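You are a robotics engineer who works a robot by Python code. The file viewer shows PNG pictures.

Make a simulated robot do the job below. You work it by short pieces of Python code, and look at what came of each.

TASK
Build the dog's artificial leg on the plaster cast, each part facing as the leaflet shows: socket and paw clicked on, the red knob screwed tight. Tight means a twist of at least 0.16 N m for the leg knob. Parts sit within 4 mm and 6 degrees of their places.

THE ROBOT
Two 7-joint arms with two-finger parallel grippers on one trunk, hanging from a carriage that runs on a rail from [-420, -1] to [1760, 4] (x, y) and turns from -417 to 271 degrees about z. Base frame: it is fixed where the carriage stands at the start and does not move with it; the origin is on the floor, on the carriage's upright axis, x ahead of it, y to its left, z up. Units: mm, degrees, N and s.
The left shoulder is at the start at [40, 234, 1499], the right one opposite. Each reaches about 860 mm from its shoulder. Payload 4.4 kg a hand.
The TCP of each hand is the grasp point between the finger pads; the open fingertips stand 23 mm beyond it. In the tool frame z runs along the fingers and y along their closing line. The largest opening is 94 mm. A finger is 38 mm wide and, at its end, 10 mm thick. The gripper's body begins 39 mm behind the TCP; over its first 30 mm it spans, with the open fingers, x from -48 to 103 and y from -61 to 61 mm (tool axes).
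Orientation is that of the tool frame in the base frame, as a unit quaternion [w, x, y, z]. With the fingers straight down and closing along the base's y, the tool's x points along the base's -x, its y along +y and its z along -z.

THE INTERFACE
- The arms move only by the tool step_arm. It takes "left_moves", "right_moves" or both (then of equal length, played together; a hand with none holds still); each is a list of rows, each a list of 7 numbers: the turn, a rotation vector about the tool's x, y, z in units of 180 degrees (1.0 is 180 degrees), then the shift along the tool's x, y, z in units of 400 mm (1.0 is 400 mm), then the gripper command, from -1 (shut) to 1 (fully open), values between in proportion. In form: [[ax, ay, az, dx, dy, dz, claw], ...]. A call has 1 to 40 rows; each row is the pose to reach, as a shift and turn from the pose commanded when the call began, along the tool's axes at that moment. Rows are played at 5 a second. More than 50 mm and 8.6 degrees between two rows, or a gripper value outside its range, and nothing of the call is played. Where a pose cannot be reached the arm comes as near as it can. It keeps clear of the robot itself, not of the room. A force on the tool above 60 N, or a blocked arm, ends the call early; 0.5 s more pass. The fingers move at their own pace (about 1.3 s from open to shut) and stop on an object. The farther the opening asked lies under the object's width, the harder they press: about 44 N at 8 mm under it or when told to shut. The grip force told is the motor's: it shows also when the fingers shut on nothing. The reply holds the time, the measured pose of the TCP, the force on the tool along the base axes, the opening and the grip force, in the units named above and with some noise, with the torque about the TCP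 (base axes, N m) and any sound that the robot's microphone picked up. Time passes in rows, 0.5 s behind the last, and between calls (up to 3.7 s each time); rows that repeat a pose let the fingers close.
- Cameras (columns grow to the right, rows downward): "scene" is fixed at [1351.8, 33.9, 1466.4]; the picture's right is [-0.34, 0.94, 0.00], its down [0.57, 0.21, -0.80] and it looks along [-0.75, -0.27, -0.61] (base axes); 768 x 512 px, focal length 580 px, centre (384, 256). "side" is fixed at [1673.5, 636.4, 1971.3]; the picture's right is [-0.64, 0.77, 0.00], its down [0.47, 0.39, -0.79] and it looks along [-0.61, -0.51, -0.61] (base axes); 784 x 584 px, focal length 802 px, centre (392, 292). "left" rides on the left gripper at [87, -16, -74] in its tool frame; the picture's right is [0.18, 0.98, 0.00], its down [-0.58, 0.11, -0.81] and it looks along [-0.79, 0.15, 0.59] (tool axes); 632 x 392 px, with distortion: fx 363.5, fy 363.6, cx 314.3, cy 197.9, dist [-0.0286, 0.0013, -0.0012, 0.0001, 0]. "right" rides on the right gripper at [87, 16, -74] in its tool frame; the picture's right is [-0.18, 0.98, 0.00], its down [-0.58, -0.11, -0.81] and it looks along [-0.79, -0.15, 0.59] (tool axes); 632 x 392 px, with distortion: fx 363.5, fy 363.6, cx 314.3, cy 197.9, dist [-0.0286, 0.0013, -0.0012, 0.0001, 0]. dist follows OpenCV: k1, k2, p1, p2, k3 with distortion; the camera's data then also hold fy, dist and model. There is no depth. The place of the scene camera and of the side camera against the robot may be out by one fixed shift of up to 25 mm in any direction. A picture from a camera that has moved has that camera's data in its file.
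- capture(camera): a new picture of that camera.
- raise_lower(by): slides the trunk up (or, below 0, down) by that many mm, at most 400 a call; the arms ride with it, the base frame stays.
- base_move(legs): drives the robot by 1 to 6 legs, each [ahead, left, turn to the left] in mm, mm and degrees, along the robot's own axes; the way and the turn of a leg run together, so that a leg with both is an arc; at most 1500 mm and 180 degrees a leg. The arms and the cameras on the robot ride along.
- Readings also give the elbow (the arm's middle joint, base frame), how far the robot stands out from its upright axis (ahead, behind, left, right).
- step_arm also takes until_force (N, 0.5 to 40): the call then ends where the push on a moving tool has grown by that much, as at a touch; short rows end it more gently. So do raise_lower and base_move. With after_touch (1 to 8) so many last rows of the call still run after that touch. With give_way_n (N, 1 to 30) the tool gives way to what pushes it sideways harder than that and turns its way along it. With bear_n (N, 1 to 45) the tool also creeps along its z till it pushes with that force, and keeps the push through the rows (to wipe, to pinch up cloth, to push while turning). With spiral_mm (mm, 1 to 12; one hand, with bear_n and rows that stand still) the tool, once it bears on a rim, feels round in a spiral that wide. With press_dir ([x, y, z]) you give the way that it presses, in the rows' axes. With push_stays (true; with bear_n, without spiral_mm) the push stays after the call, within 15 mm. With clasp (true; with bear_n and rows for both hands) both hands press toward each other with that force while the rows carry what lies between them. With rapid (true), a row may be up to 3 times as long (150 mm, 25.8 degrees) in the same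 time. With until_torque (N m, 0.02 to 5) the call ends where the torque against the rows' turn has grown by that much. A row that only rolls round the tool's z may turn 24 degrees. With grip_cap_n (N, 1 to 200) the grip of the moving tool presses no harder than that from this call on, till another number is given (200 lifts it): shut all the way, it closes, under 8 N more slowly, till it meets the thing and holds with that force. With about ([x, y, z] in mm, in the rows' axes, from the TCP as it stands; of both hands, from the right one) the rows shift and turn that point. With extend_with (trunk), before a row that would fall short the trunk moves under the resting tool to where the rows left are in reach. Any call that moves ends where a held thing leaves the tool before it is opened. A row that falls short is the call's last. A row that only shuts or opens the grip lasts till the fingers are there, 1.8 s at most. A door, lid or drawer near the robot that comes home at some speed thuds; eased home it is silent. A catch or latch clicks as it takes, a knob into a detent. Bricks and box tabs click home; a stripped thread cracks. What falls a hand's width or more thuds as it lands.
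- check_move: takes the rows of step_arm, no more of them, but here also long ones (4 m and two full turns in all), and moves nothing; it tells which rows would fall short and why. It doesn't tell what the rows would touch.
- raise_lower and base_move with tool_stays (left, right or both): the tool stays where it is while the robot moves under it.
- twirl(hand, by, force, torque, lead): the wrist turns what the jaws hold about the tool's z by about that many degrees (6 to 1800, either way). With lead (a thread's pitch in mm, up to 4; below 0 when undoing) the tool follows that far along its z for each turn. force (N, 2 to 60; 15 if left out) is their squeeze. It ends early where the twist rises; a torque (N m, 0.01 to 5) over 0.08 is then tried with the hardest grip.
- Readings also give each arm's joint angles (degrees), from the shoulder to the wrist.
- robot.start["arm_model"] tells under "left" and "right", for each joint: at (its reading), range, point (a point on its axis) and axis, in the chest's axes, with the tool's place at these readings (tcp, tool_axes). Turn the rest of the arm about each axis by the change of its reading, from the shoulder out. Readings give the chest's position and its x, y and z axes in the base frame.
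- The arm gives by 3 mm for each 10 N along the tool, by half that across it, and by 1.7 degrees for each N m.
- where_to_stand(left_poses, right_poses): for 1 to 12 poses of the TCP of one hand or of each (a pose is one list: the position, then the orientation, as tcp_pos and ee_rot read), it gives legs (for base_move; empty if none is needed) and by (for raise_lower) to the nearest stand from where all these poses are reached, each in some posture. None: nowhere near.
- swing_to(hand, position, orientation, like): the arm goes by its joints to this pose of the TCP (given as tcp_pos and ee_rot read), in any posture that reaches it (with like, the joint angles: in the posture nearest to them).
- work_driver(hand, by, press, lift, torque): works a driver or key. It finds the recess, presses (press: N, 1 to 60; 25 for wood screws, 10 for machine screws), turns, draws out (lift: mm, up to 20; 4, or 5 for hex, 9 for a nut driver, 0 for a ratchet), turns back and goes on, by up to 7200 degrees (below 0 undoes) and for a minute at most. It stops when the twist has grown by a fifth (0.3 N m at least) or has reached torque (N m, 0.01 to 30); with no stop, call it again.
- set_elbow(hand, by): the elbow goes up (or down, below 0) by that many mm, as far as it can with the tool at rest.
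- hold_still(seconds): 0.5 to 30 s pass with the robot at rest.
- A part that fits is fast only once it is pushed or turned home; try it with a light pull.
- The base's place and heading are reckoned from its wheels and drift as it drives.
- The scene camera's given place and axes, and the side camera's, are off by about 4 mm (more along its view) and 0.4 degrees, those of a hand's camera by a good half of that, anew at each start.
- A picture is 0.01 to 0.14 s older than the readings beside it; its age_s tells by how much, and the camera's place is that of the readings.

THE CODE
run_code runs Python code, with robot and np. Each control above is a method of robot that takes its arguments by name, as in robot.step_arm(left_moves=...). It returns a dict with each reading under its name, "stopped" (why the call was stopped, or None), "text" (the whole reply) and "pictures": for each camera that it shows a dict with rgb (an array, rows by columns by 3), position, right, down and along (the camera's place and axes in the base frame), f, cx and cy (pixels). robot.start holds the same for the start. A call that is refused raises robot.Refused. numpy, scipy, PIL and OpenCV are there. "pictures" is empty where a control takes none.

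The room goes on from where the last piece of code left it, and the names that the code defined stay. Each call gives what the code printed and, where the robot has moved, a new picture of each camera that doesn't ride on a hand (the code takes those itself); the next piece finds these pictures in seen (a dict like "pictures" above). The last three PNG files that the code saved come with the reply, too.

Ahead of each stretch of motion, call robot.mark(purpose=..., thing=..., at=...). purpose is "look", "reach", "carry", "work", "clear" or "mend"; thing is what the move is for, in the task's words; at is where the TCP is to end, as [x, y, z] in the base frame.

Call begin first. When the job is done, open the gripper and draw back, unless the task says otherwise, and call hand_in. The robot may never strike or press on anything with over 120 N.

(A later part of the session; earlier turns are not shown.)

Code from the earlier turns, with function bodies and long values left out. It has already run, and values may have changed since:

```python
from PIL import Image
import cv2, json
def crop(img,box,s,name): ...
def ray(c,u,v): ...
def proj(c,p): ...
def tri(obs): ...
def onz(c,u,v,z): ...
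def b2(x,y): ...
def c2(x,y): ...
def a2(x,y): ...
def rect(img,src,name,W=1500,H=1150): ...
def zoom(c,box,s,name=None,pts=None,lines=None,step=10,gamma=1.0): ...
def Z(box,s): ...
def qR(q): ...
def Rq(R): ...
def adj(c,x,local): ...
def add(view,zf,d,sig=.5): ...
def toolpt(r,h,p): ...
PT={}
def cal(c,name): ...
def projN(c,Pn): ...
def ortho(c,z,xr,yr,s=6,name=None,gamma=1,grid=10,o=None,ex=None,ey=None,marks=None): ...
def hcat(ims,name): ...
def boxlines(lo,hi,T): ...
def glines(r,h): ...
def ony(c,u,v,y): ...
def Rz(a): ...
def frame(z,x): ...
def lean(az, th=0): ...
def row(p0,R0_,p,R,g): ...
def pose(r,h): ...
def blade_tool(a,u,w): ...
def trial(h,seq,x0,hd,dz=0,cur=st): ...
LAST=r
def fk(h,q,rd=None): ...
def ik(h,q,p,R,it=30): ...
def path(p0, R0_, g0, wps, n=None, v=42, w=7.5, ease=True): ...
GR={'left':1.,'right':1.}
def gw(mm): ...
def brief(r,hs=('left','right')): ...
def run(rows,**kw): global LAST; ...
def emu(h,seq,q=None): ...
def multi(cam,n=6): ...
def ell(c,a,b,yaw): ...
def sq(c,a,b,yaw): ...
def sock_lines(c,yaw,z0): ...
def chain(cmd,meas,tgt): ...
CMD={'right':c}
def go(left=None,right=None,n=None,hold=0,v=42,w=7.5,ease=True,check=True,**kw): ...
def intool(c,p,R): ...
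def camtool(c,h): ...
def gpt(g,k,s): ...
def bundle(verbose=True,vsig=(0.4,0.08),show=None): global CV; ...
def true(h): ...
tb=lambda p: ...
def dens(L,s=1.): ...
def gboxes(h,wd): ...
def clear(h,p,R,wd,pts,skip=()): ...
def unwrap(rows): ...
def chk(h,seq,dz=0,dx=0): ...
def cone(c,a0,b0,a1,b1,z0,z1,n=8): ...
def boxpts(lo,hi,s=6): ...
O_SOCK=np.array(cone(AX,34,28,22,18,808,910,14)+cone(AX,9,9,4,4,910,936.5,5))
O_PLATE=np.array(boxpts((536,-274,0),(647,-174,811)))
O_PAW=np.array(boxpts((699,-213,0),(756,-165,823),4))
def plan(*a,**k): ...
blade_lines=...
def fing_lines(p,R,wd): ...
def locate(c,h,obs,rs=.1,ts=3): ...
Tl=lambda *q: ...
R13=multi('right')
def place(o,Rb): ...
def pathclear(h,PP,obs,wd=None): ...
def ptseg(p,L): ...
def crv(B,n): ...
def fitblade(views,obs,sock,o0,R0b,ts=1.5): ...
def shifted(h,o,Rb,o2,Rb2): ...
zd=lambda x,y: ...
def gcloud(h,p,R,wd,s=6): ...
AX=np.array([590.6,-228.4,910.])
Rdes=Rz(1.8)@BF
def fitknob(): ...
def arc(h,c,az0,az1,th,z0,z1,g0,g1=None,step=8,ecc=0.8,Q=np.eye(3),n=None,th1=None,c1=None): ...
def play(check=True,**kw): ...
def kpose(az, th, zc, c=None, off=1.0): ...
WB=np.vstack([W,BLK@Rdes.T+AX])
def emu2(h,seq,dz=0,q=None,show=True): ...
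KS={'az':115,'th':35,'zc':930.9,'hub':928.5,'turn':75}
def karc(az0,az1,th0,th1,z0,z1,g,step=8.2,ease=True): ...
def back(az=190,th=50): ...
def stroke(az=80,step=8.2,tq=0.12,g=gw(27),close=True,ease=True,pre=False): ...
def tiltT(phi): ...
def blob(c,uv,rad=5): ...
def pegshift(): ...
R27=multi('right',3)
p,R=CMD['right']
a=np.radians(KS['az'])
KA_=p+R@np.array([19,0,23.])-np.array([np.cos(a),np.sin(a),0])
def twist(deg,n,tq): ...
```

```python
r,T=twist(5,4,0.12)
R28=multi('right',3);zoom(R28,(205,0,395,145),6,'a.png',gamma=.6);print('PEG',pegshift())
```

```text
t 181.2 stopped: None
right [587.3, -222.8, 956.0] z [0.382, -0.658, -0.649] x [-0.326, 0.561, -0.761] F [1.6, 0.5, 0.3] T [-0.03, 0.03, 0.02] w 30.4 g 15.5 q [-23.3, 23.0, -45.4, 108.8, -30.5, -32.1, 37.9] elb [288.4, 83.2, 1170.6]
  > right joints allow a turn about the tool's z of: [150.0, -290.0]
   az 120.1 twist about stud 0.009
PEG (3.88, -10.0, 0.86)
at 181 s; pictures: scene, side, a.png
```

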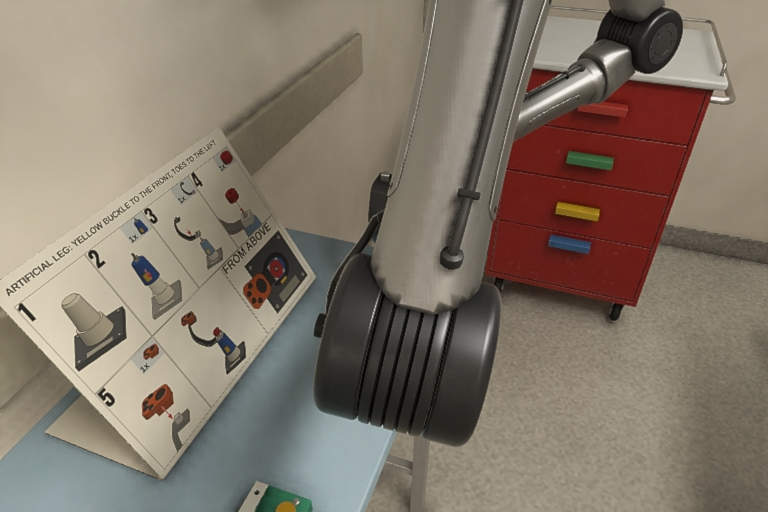

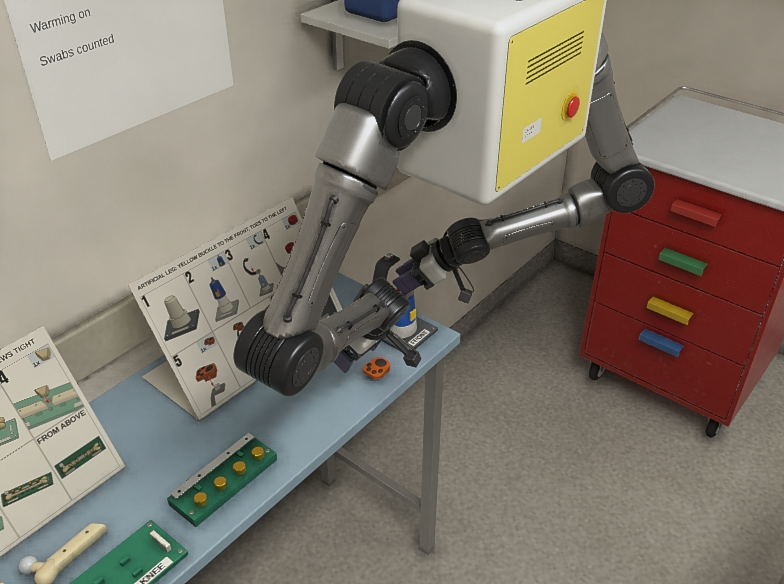

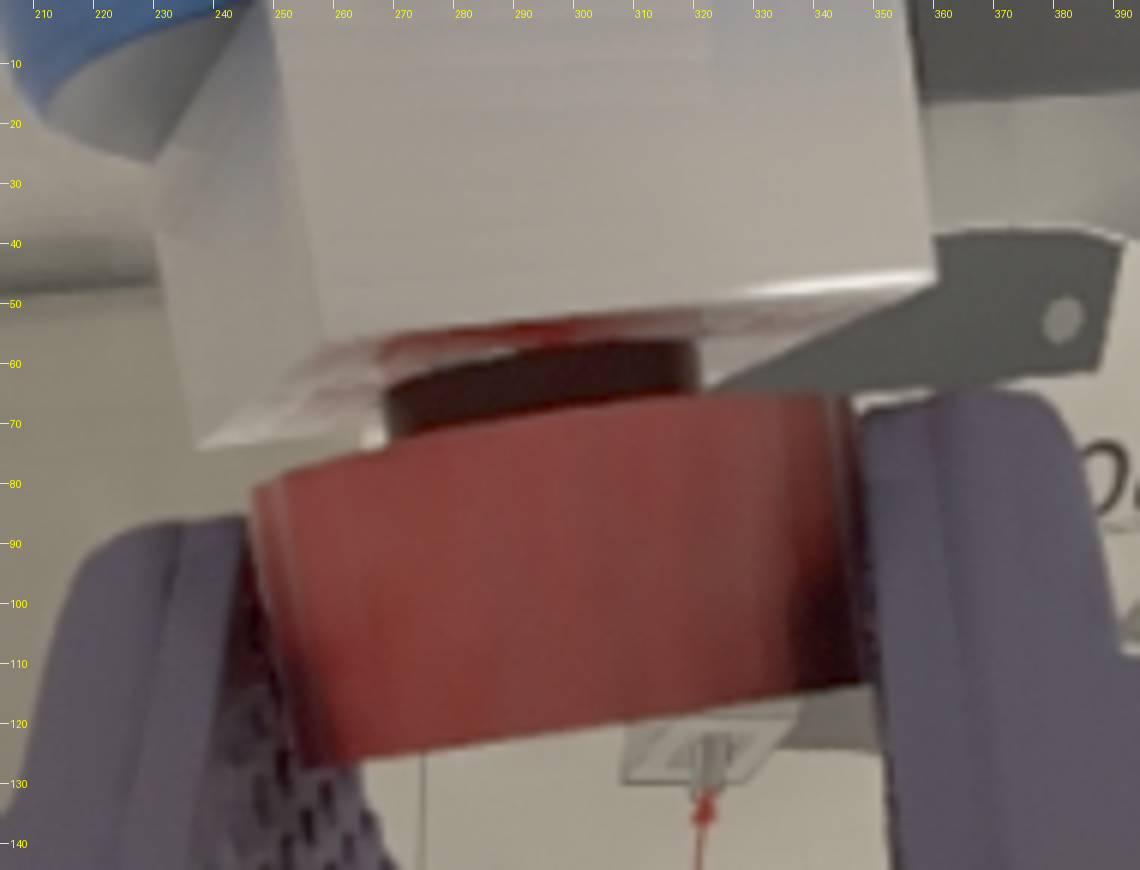

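```python
print(LAST['text'])
ims=[zoom(c,(240,55,355,135),10,gamma=.6) for c in(R27,R28)]
o=Image.new('RGB',(ims[0].width,ims[0].height*2));o.paste(ims[0],(0,0));o.paste(ims[1],(0,ims[0].height));o.save('a.png')
import matplotlib;matplotlib.use('Agg');import matplotlib.pyplot as plt
plt.figure(figsize=(12,5))
for c,l in((R27,'27'),(R28,'28')):
    g=c['rgb'].astype(float)[...,0];us=np.arange(-52,53,.5);prof=0
    for dv in np.arange(-12,13,2.):
        prof=prof+cv2.remap(g.astype(np.float32),(299+us*.99+dv*.14).astype(np.float32)[None],(96-us*.14+dv*.99).astype(np.float32)[None],cv2.INTER_CUBIC)[0]
    from scipy.ndimage import gaussian_filter1d as gf
    plt.plot(us,(prof-gf(prof,8))/13,label=l)
plt.ylim(-6,6);plt.legend();plt.grid();plt.savefig('b.png')
```

```text
t: 181.2
left_tcp_pos: [803.3, -174.9, 928.5]
left_ee_rot: [0.15, 0.691, 0.689, -0.158]
left_force: [-0.3, 0.0, 0.4]
left_torque: [0.02, 0.02, 0.02]
left_width: 71.1
left_gripper_force: 0.1
left_joint angles: [0.5, 40.7, -79.3, 113.5, -18.5, -70.3, 88.3]
left_elbow: [1102.7, -52.6, 1196.6]
right_tcp_pos: [587.3, -222.8, 956.0]
right_ee_rot: [0.363, 0.453, 0.787, -0.209]
right_force: [1.6, 0.5, 0.3]
right_torque: [-0.03, 0.03, 0.02]
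right_width: 30.4
right_gripper_force: 15.5
right_joint angles: [-23.3, 23.0, -45.4, 108.8, -30.5, -32.1, 37.9]
right_elbow: [288.4, 83.2, 1170.6]
right joints allow a turn about the tool's z of: [150.0, -290.0]
trunk travel left (down, up): [-638.0, 132.0]
robot x, y, heading: [649.1, -1.4, -90.3]
stands out: [270.0, 156.0, 527.0, 437.0]
chest position: [648.0, 1.0, 1501.1]
chest axes: [[-0.0065, -1.0, 0.0], [1.0, -0.0065, 0.0002], [-0.0002, 0.0, 1.0]]
Traceback (most recent call last):
  File "code71", line 5, in <module>
    import matplotlib;matplotlib.use('Agg');import matplotlib.pyplot as plt
    ^^^^^^^^^^^^^^^^^
ModuleNotFoundError: No module named 'matplotlib'
at 181 s; pictures: a.png
```

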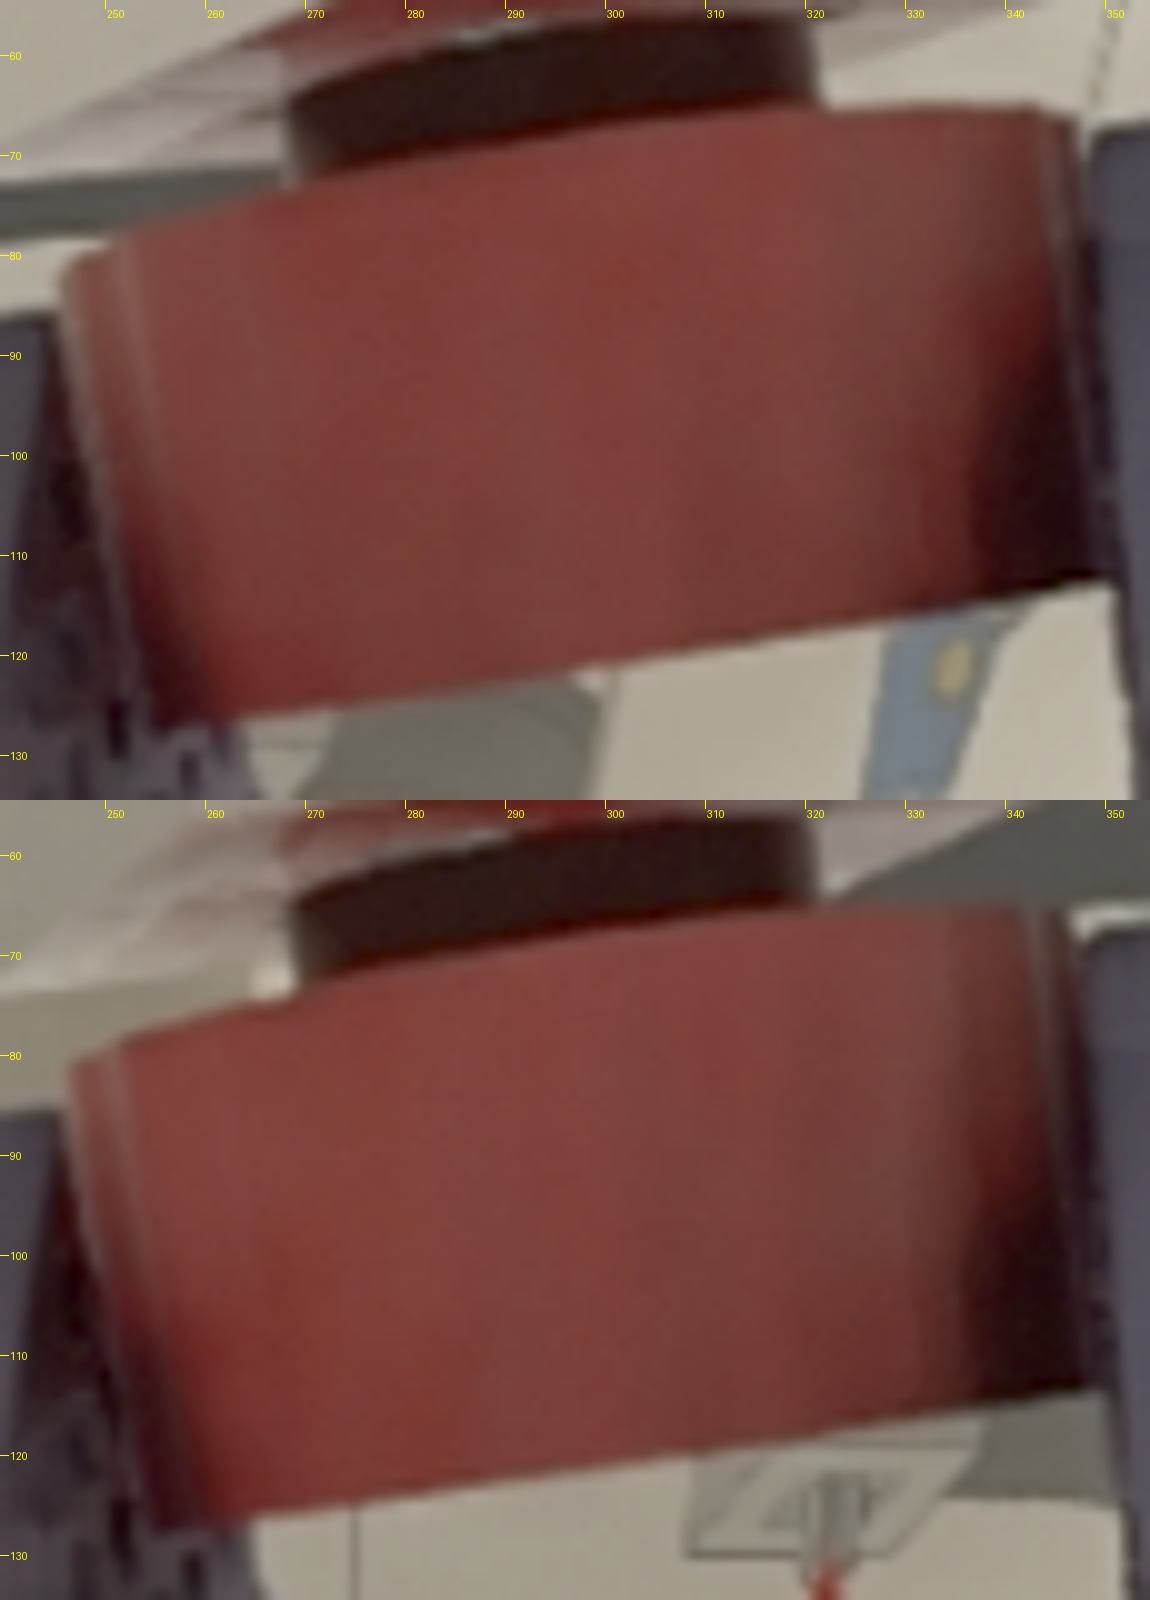

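```python
def twist(deg,n,tq,g=gw(24.5),close=False):
    p,R=CMD['right'];P_=([(p,R,g)] if close else [])+[(KA_+Rz(-deg*t)@(p-KA_),Rz(-deg*t)@R,g) for t in np.linspace(0,1,n+1)[1:]]
    r=play(right=P_,until_torque=tq,check=False)
    if r['stopped']: CMD['right']=pose(r,'right')
    pp,RR=pose(r,'right');T=np.array(r['right_torque'])+np.cross((pp-KA_)/1000,r['right_force'])
    print('   az',round(np.degrees(np.arctan2(-RR[1,2],-RR[0,2]))%360,1),'twist about stud',round(T[2],3));return r,T[2]
r,T=twist(2,4,0.3,close=True)
```

```text
t 182.7 stopped: None
right [587.6, -222.7, 956.0] z [0.357, -0.67, -0.651] x [-0.307, 0.574, -0.759] F [-1.4, 2.3, 0.2] T [-0.01, -0.02, 0.07] w 30.3 g 25.7 q [-24.4, 21.4, -44.1, 108.6, -32.2, -32.5, 38.7] elb [297.0, 90.2, 1165.8]
  > right joints allow a turn about the tool's z of: [140.0, -290.0]
   az 118.1 twist about stud 0.072
at 183 s; pictures: scene, side
```

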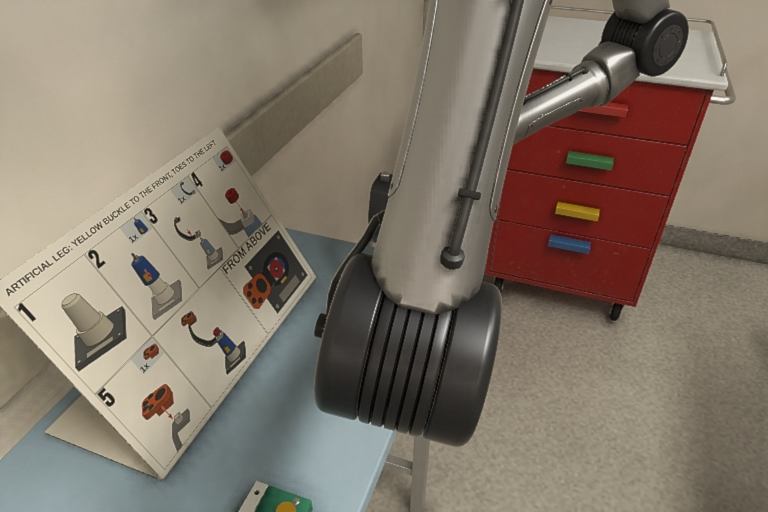

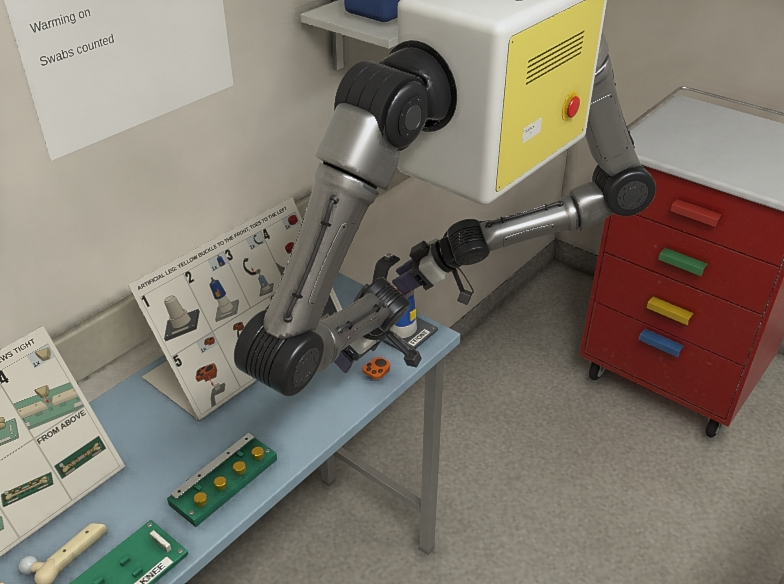

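```python
r,T=twist(28,19,0.16)
R29=multi('right',3);zoom(R29,(205,0,395,145),6,'a.png',gamma=.6);print('PEG',pegshift())
```

```text
t 186.1 stopped: stopped in row 15 (right hand): the torque grew by the amount asked; the commanded pose is now the measured one
right [588.7, -222.6, 956.1] z [0.122, -0.75, -0.651] x [-0.106, 0.642, -0.759] F [0.7, 0.2, 0.3] T [-0.02, -0.03, -0.08] w 30.3 g 25.2 q [-32.9, 7.4, -34.4, 106.5, -49.8, -35.0, 49.7] elb [382.0, 145.7, 1173.0]
  > right joints allow a turn about the tool's z of: [60.0, -310.0]
  > stopped in row 15 (right hand): the torque grew by the amount asked; the commanded pose is now the measured one
   az 99.2 twist about stud -0.085
PEG (3.88, -10.12, 0.85)
at 186 s; pictures: scene, side, a.png
```

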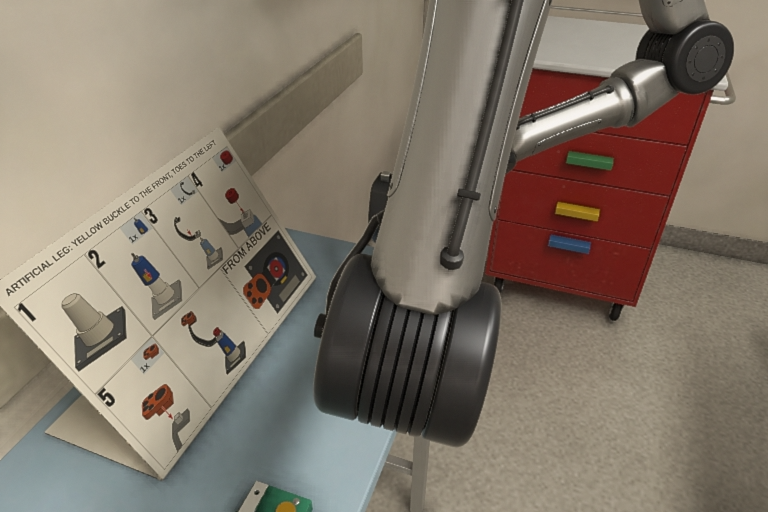

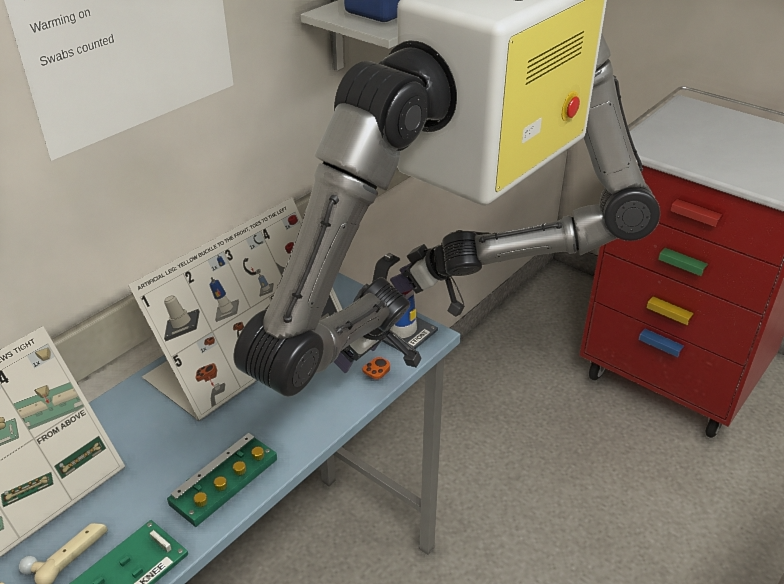

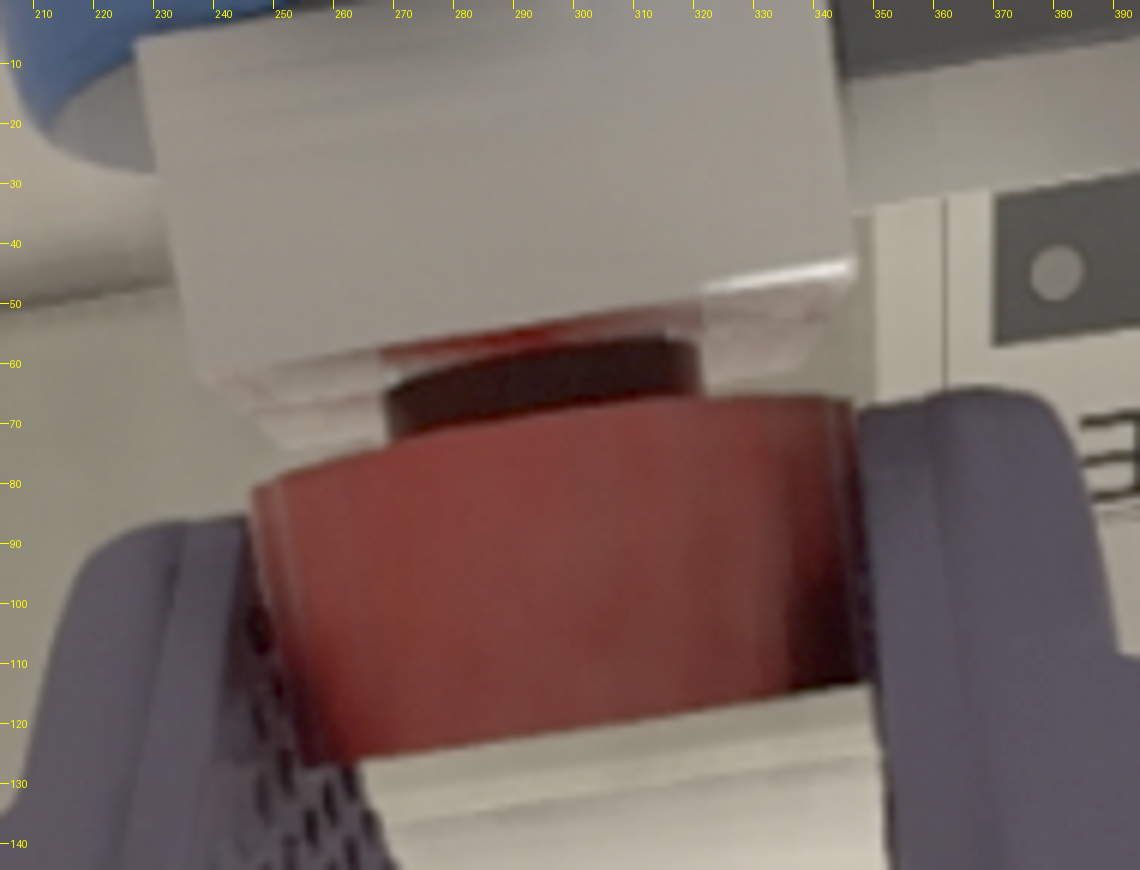

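```python
r,T=twist(5,6,0.40)
r=robot.hold_still(seconds=0.5);LAST=r;brief(r,['right'])
```

```text
t 187.2 stopped: stopped in row 3 (right hand): the torque grew by the amount asked; the commanded pose is now the measured one
right [588.9, -222.7, 956.1] z [0.112, -0.75, -0.651] x [-0.098, 0.644, -0.759] F [0.7, 0.9, 0.8] T [-0.02, 0.0, -0.08] w 30.3 g 25.6 q [-33.2, 6.8, -34.1, 106.4, -50.5, -35.1, 50.0] elb [384.6, 144.3, 1172.7]
  > right joints allow a turn about the tool's z of: [60.0, -310.0]
  > stopped in row 3 (right hand): the torque grew by the amount asked; the commanded pose is now the measured one
   az 98.5 twist about stud -0.086
t 187.7 stopped: None
right [588.9, -222.7, 956.1] z [0.112, -0.75, -0.651] x [-0.098, 0.644, -0.759] F [-0.2, 0.0, -0.1] T [0.02, 0.0, -0.05] w 30.3 g 25.8 q [-33.2, 6.8, -34.1, 106.4, -50.5, -35.0, 50.1] elb [384.6, 144.3, 1172.7]
  > left_mean force: [-0.13, -0.2, 0.24]
  > right_mean force: [0.22, -0.25, -0.2]
at 188 s; pictures: scene, side
```

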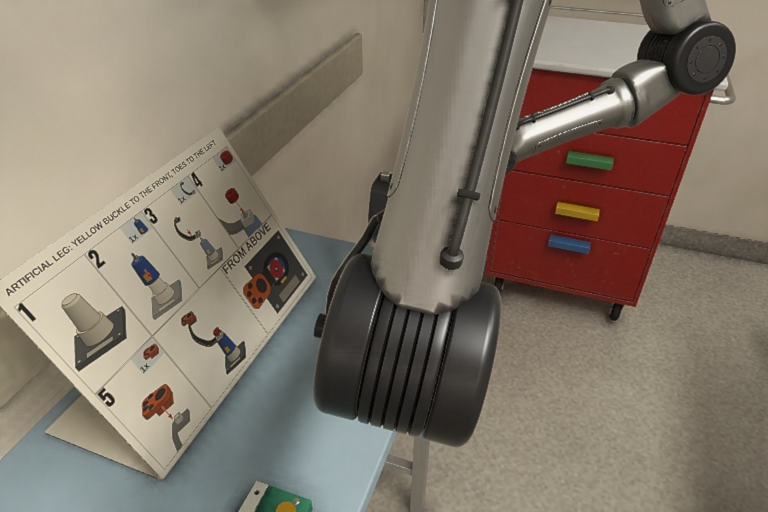

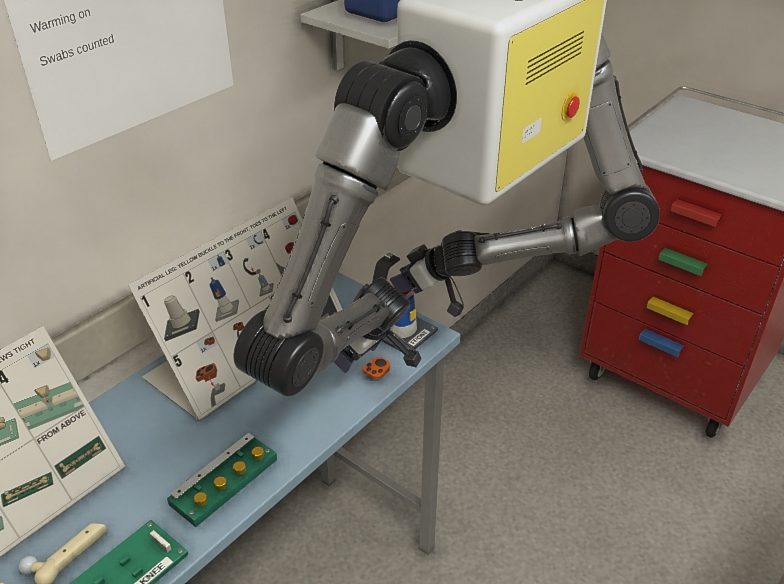

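```python
hcat([ortho(CV[v],819.5,(690,765),(-222,-157),7,gamma=.8) for v in('L3','L4','R4')],'a.png')
hcat([ortho(CV[v],800,(690,765),(-222,-157),7,gamma=.5) for v in('R3','R0','L0')],'b.png')
zoom(R13,(440,0,632,130),7,'c.png',gamma=.7)
```

```text
at 188 s; pictures: a.png, b.png, c.png
```

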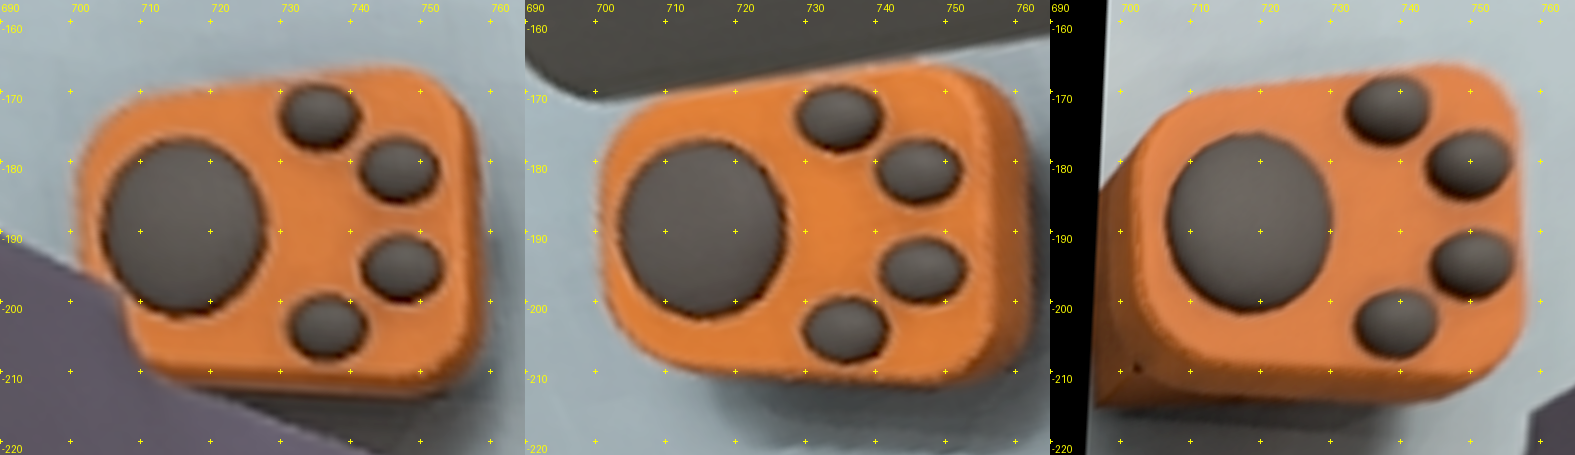

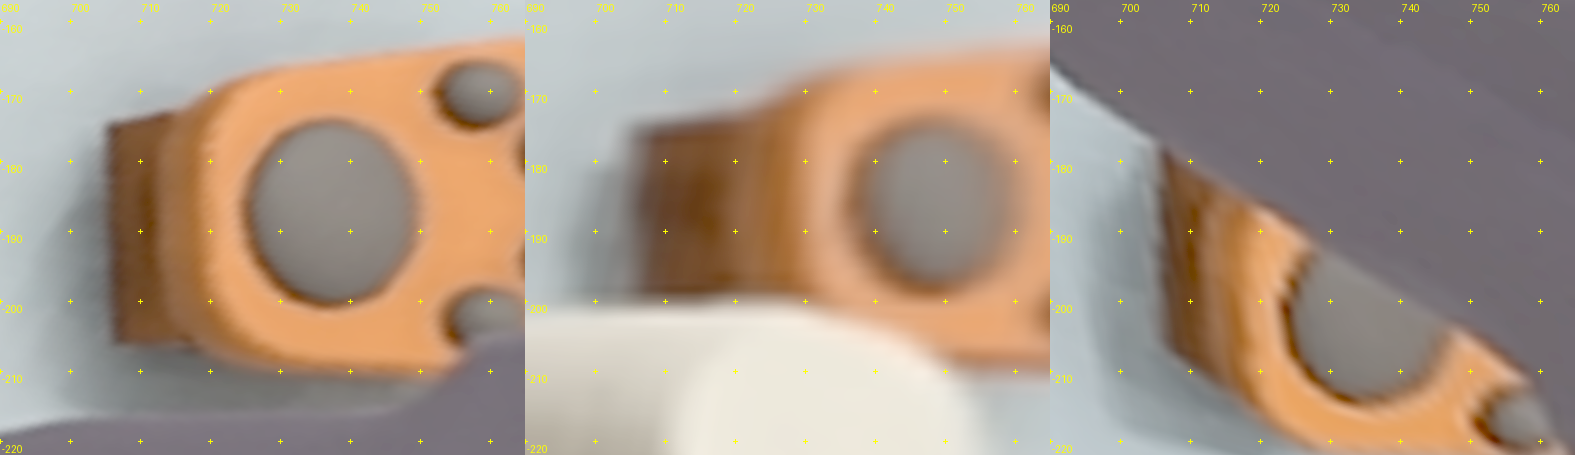

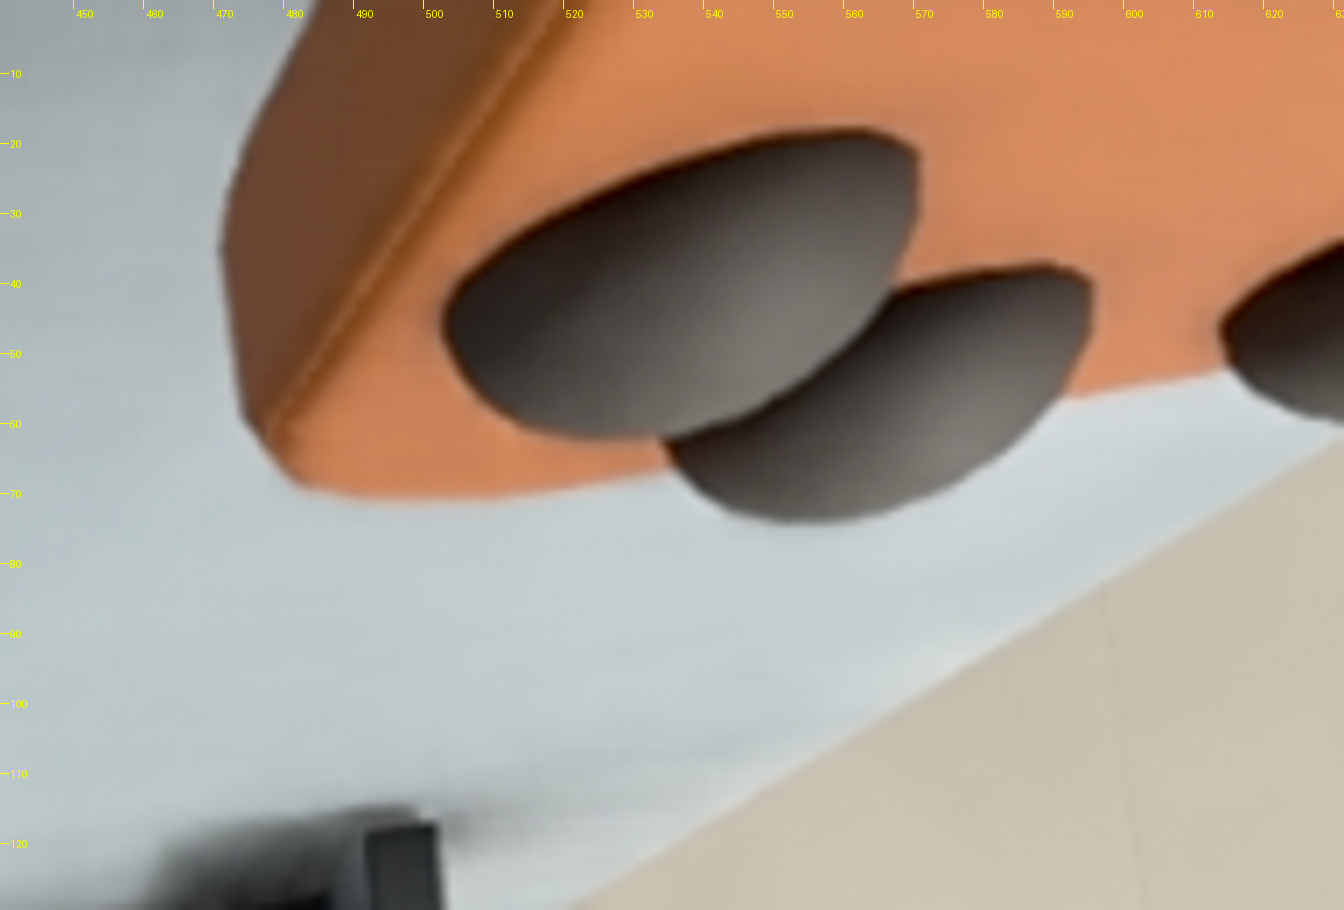

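```python
p,R=CMD['right']
RW=[(p-32*R[:,2]+(0,0,4),R,gw(44)),((535,-165,1040),lean(150,35),gw(92))]
LW=[((745,-182,895),lean(91,25),gw(74)),((725,-187,863),lean(92,25),gw(74))]
GR['right']=gw(43)
rows,PP=plan(LW,RW,base=CMD,v=24,w=7)
O_KNOB=np.array(cone(AX,15.5,15.5,15.5,15.5,928,942,4))
pathclear('right',PP['right'],{'blade':WB,'knob':O_KNOB});pathclear('left',PP['left'],{'blade':WB,'sock':O_SOCK,'paw':O_PAW})
print([clear('left',a,b,74,gcloud('right',c_,d,(g+1)*47,12))[0] for (a,b,_),(c_,d,g) in zip(PP['left'],PP['right'])])
print('at grasp',clear('left',np.array([729,-187.7,833]),lean(92,25),74,np.vstack([WB,O_SOCK,O_PLATE])))
robot.mark(purpose='clear',thing='red knob',at=[535,-165,1040])
r=play(right=[(p,R,gw(43))])
robot.mark(purpose='reach',thing='paw',at=[729,-188,833])
r=play(left=PP['left'],right=PP['right'])
if r:
    true('left');true('right')
    L30=multi('left');R30=multi('right')
    PY=2.0;PO=np.array([721.,-190.,800.]);PR=Rz(PY)
    PAWPTS={k:PR.T@(PT[k]-PO) for k in('pad','t1','t2','t3','t4')}
    PAWOUT=np.array([(-20,-9),(-17,-15.5),(-9,-19.6),(26,-22.7),(33,-20),(36,-13),(36,13),(33,20),(26,22.7),(-9,19.6),(-17,15.5),(-20,9),(-20,-9)])
    def paw_lines(T): return [[T(np.r_[q,z]) for q in PAWOUT] for z in(11.5,20)]+boxlines((-15.5,-15.5,0),(15.5,15.5,11.5),T)
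    zoom(cal(L30,'left'),(130,0,530,200),3,'a.png',lines=paw_lines(lambda q:PO+PR@q),pts=[PT[k] for k in PAWPTS],gamma=.7)
    zoom(cal(R30,'right'),(200,0,460,260),4,'b.png',lines=blade_lines(lambda q:AX+Rdes@q),gamma=.7)
```

```text
right blade (11.3, 'f+') row 0 of 11
   right knob (5.9, 'f+') row 0 of 11
   left blade (27.6, 'white') row 10 of 11
   left sock (56.5, 'f-') row 10 of 11
   left paw (13.1, 'f+') row 10 of 11
[111.9, 106.8, 100.0, 94.4, 87.8, 79.7, 75.7, 75.6, 78.2, 82.2, 84.9]
at grasp (28.9, 'wrist')
t 188.5 stopped: None
right [588.9, -222.6, 956.0] z [0.112, -0.75, -0.651] x [-0.098, 0.644, -0.759] F [0.2, 0.3, 0.6] T [-0.01, -0.05, -0.01] w 43.0 g 0.2 q [-33.2, 6.8, -34.1, 106.4, -50.5, -35.0, 50.1] elb [384.6, 144.3, 1172.7]
  > left_mean force: [0.02, -0.17, -0.08]
  > right_mean force: [-0.34, 0.16, 0.0]
  > right joints allow a turn about the tool's z of: [60.0, -310.0]
t 191.2 stopped: None
left [726.8, -184.8, 863.2] z [0.006, -0.426, -0.905] x [-0.033, 0.904, -0.426] F [-0.4, -0.2, -0.2] T [-0.03, 0.03, -0.02] w 74.2 g 0.2 q [1.2, 25.4, -79.2, 94.6, -20.8, -67.4, 90.4] elb [1015.7, -52.5, 1151.1]
right [534.9, -164.6, 1040.8] z [0.497, -0.292, -0.817] x [-0.71, 0.404, -0.576] F [0.3, 0.0, -0.1] T [-0.03, 0.01, 0.01] w 92.4 g 0.0 q [-13.9, 46.4, -57.4, 132.9, 5.1, -51.0, 8.3] elb [162.5, 14.0, 1228.7]
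  > left joints allow a turn about the tool's z of: [320.0, -140.0]
  > right joints allow a turn about the tool's z of: [190.0, -250.0]
  true left [ 727.9 -186.5  862.2] cmd [ 725. -187.  863.] rot err [-0.26, 0.51, -0.12]
  true right [ 536.4 -165.1 1041.4] cmd [ 535. -165. 1040.] rot err [-0.34, 0.11, 0.25]
at 191 s; pictures: scene, side, a.png, b.png
```

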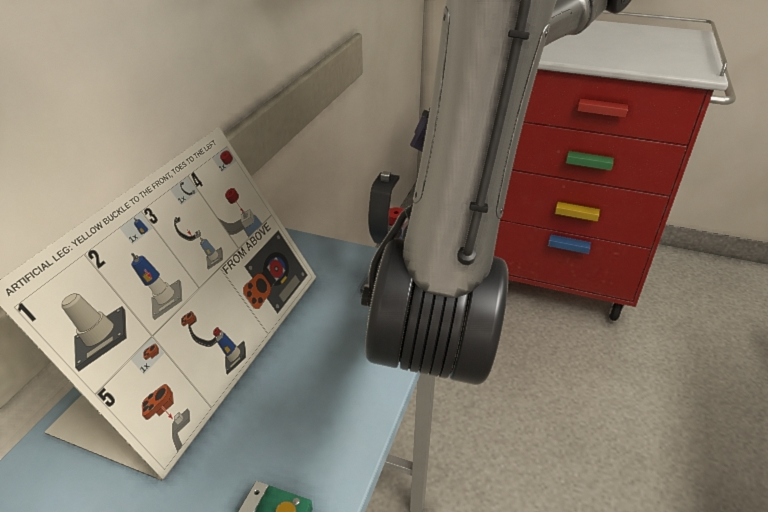

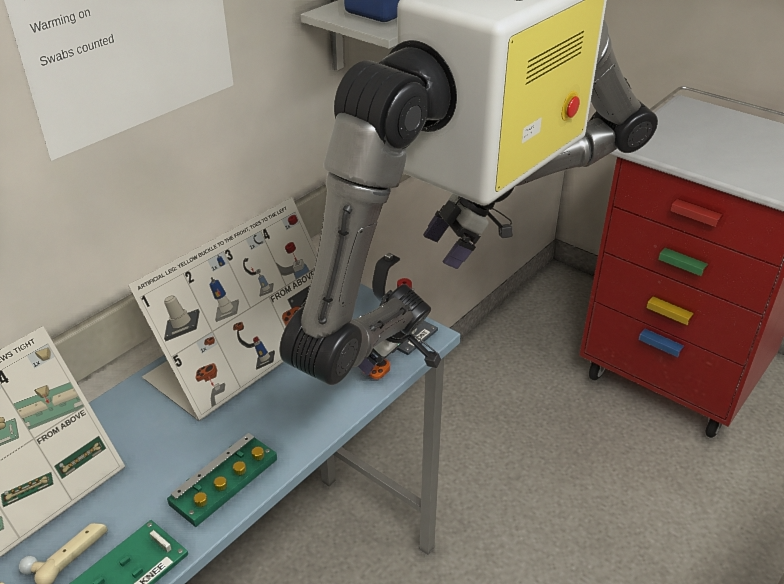

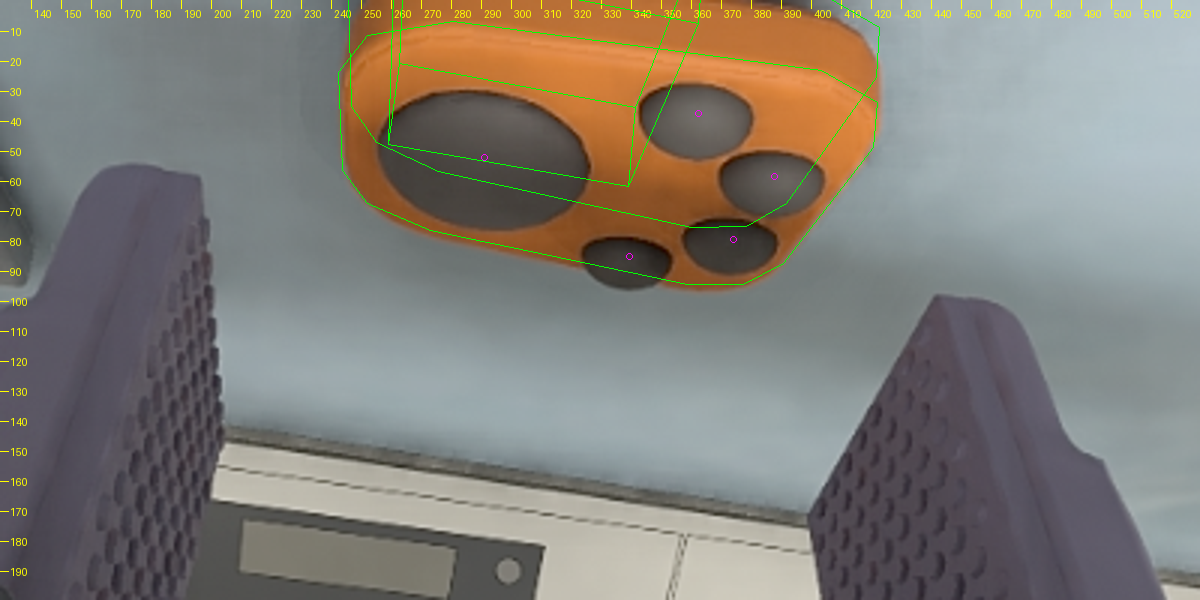

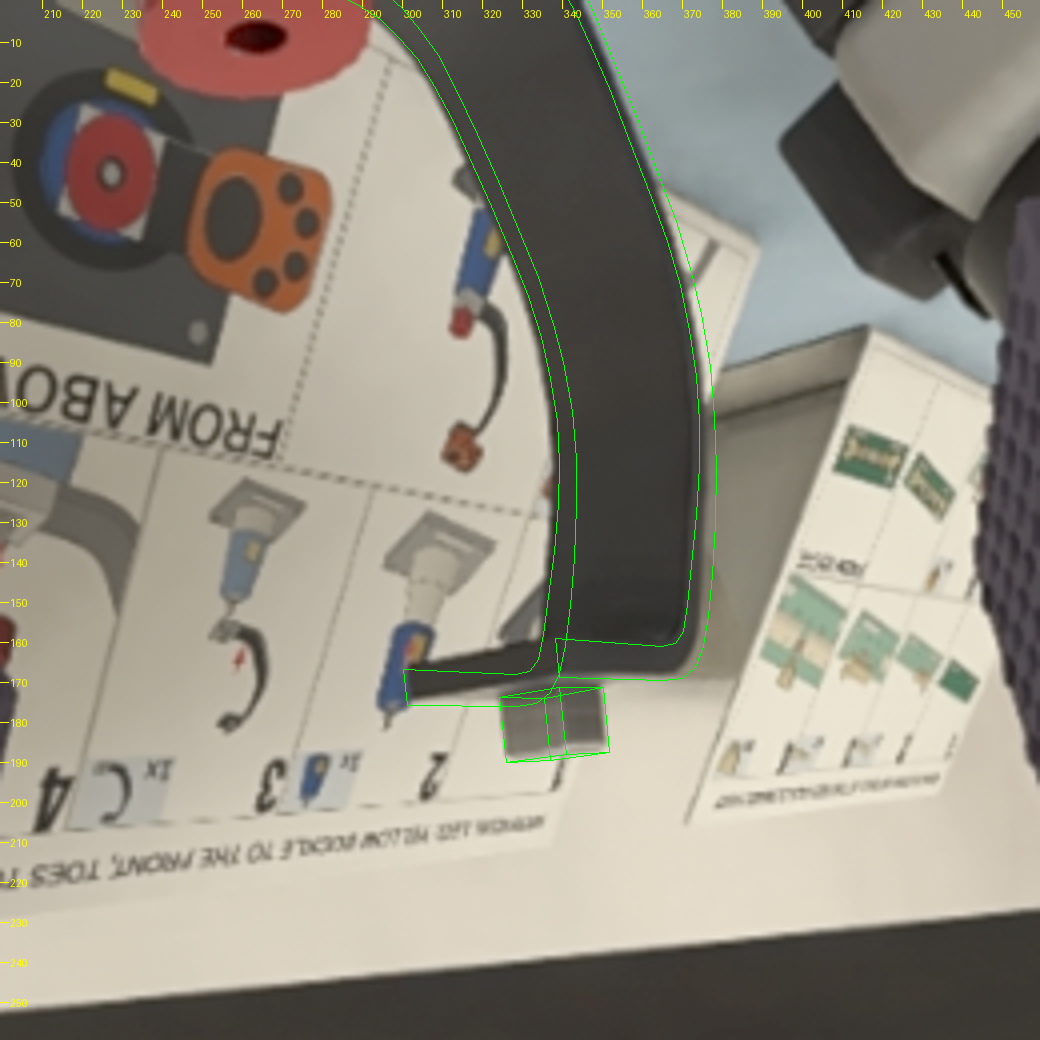

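```python
r=go(left=[((726.2,-188.2,833.8),lean(92,25),gw(68))],n=4)
true('left')
L31=multi('left');zoom(cal(L31,'left'),(130,0,530,200),3,'a.png',lines=paw_lines(lambda q:PO+PR@q),pts=[PT[k] for k in PAWPTS],gamma=.7)
if not r['stopped'] and np.linalg.norm(r['left_force'])<3:
    r=play(left=[(*CMD['left'],-1)]*2)
    true('left')
    L32=multi('left');zoom(cal(L32,'left'),(130,0,530,200),3,'b.png',lines=paw_lines(lambda q:PO+PR@q),pts=[PT[k] for k in PAWPTS],gamma=.7)
```

```text
t 192.9 stopped: None
left [729.0, -187.2, 831.5] z [0.009, -0.426, -0.905] x [-0.033, 0.904, -0.426] F [-0.3, 0.1, -0.2] T [-0.03, 0.01, -0.02] w 72.7 g 0.1 q [1.1, 23.3, -78.7, 87.5, -21.9, -62.6, 92.0] elb [1002.1, -55.7, 1144.0]
  > left joints allow a turn about the tool's z of: [320.0, -140.0]
  n 4 err [ 2.8  1.  -2.3] [-0.25, 0.34, -0.08]
  true left [ 729.2 -188.1  833.4] cmd [ 726.2 -188.2  833.8] rot err [-0.21, 0.39, -0.02]
t 193.9 stopped: None
left [729.0, -187.2, 831.5] z [0.009, -0.426, -0.905] x [-0.033, 0.904, -0.426] F [-1.4, 0.1, 0.0] T [-0.01, 0.03, 0.03] w 54.7 g 43.3 q [1.1, 23.3, -78.7, 87.5, -21.9, -62.6, 92.0] elb [999.5, -54.0, 1143.3]
  > left_mean force: [0.06, 0.03, -0.17]
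  > right_mean force: [0.01, -0.1, 0.25]
  > left joints allow a turn about the tool's z of: [320.0, -140.0]
  true left [ 729.2 -188.1  833.4] cmd [ 726.2 -188.2  833.8] rot err [-0.21, 0.38, -0.02]
at 194 s; pictures: scene, side, a.png, b.png
```

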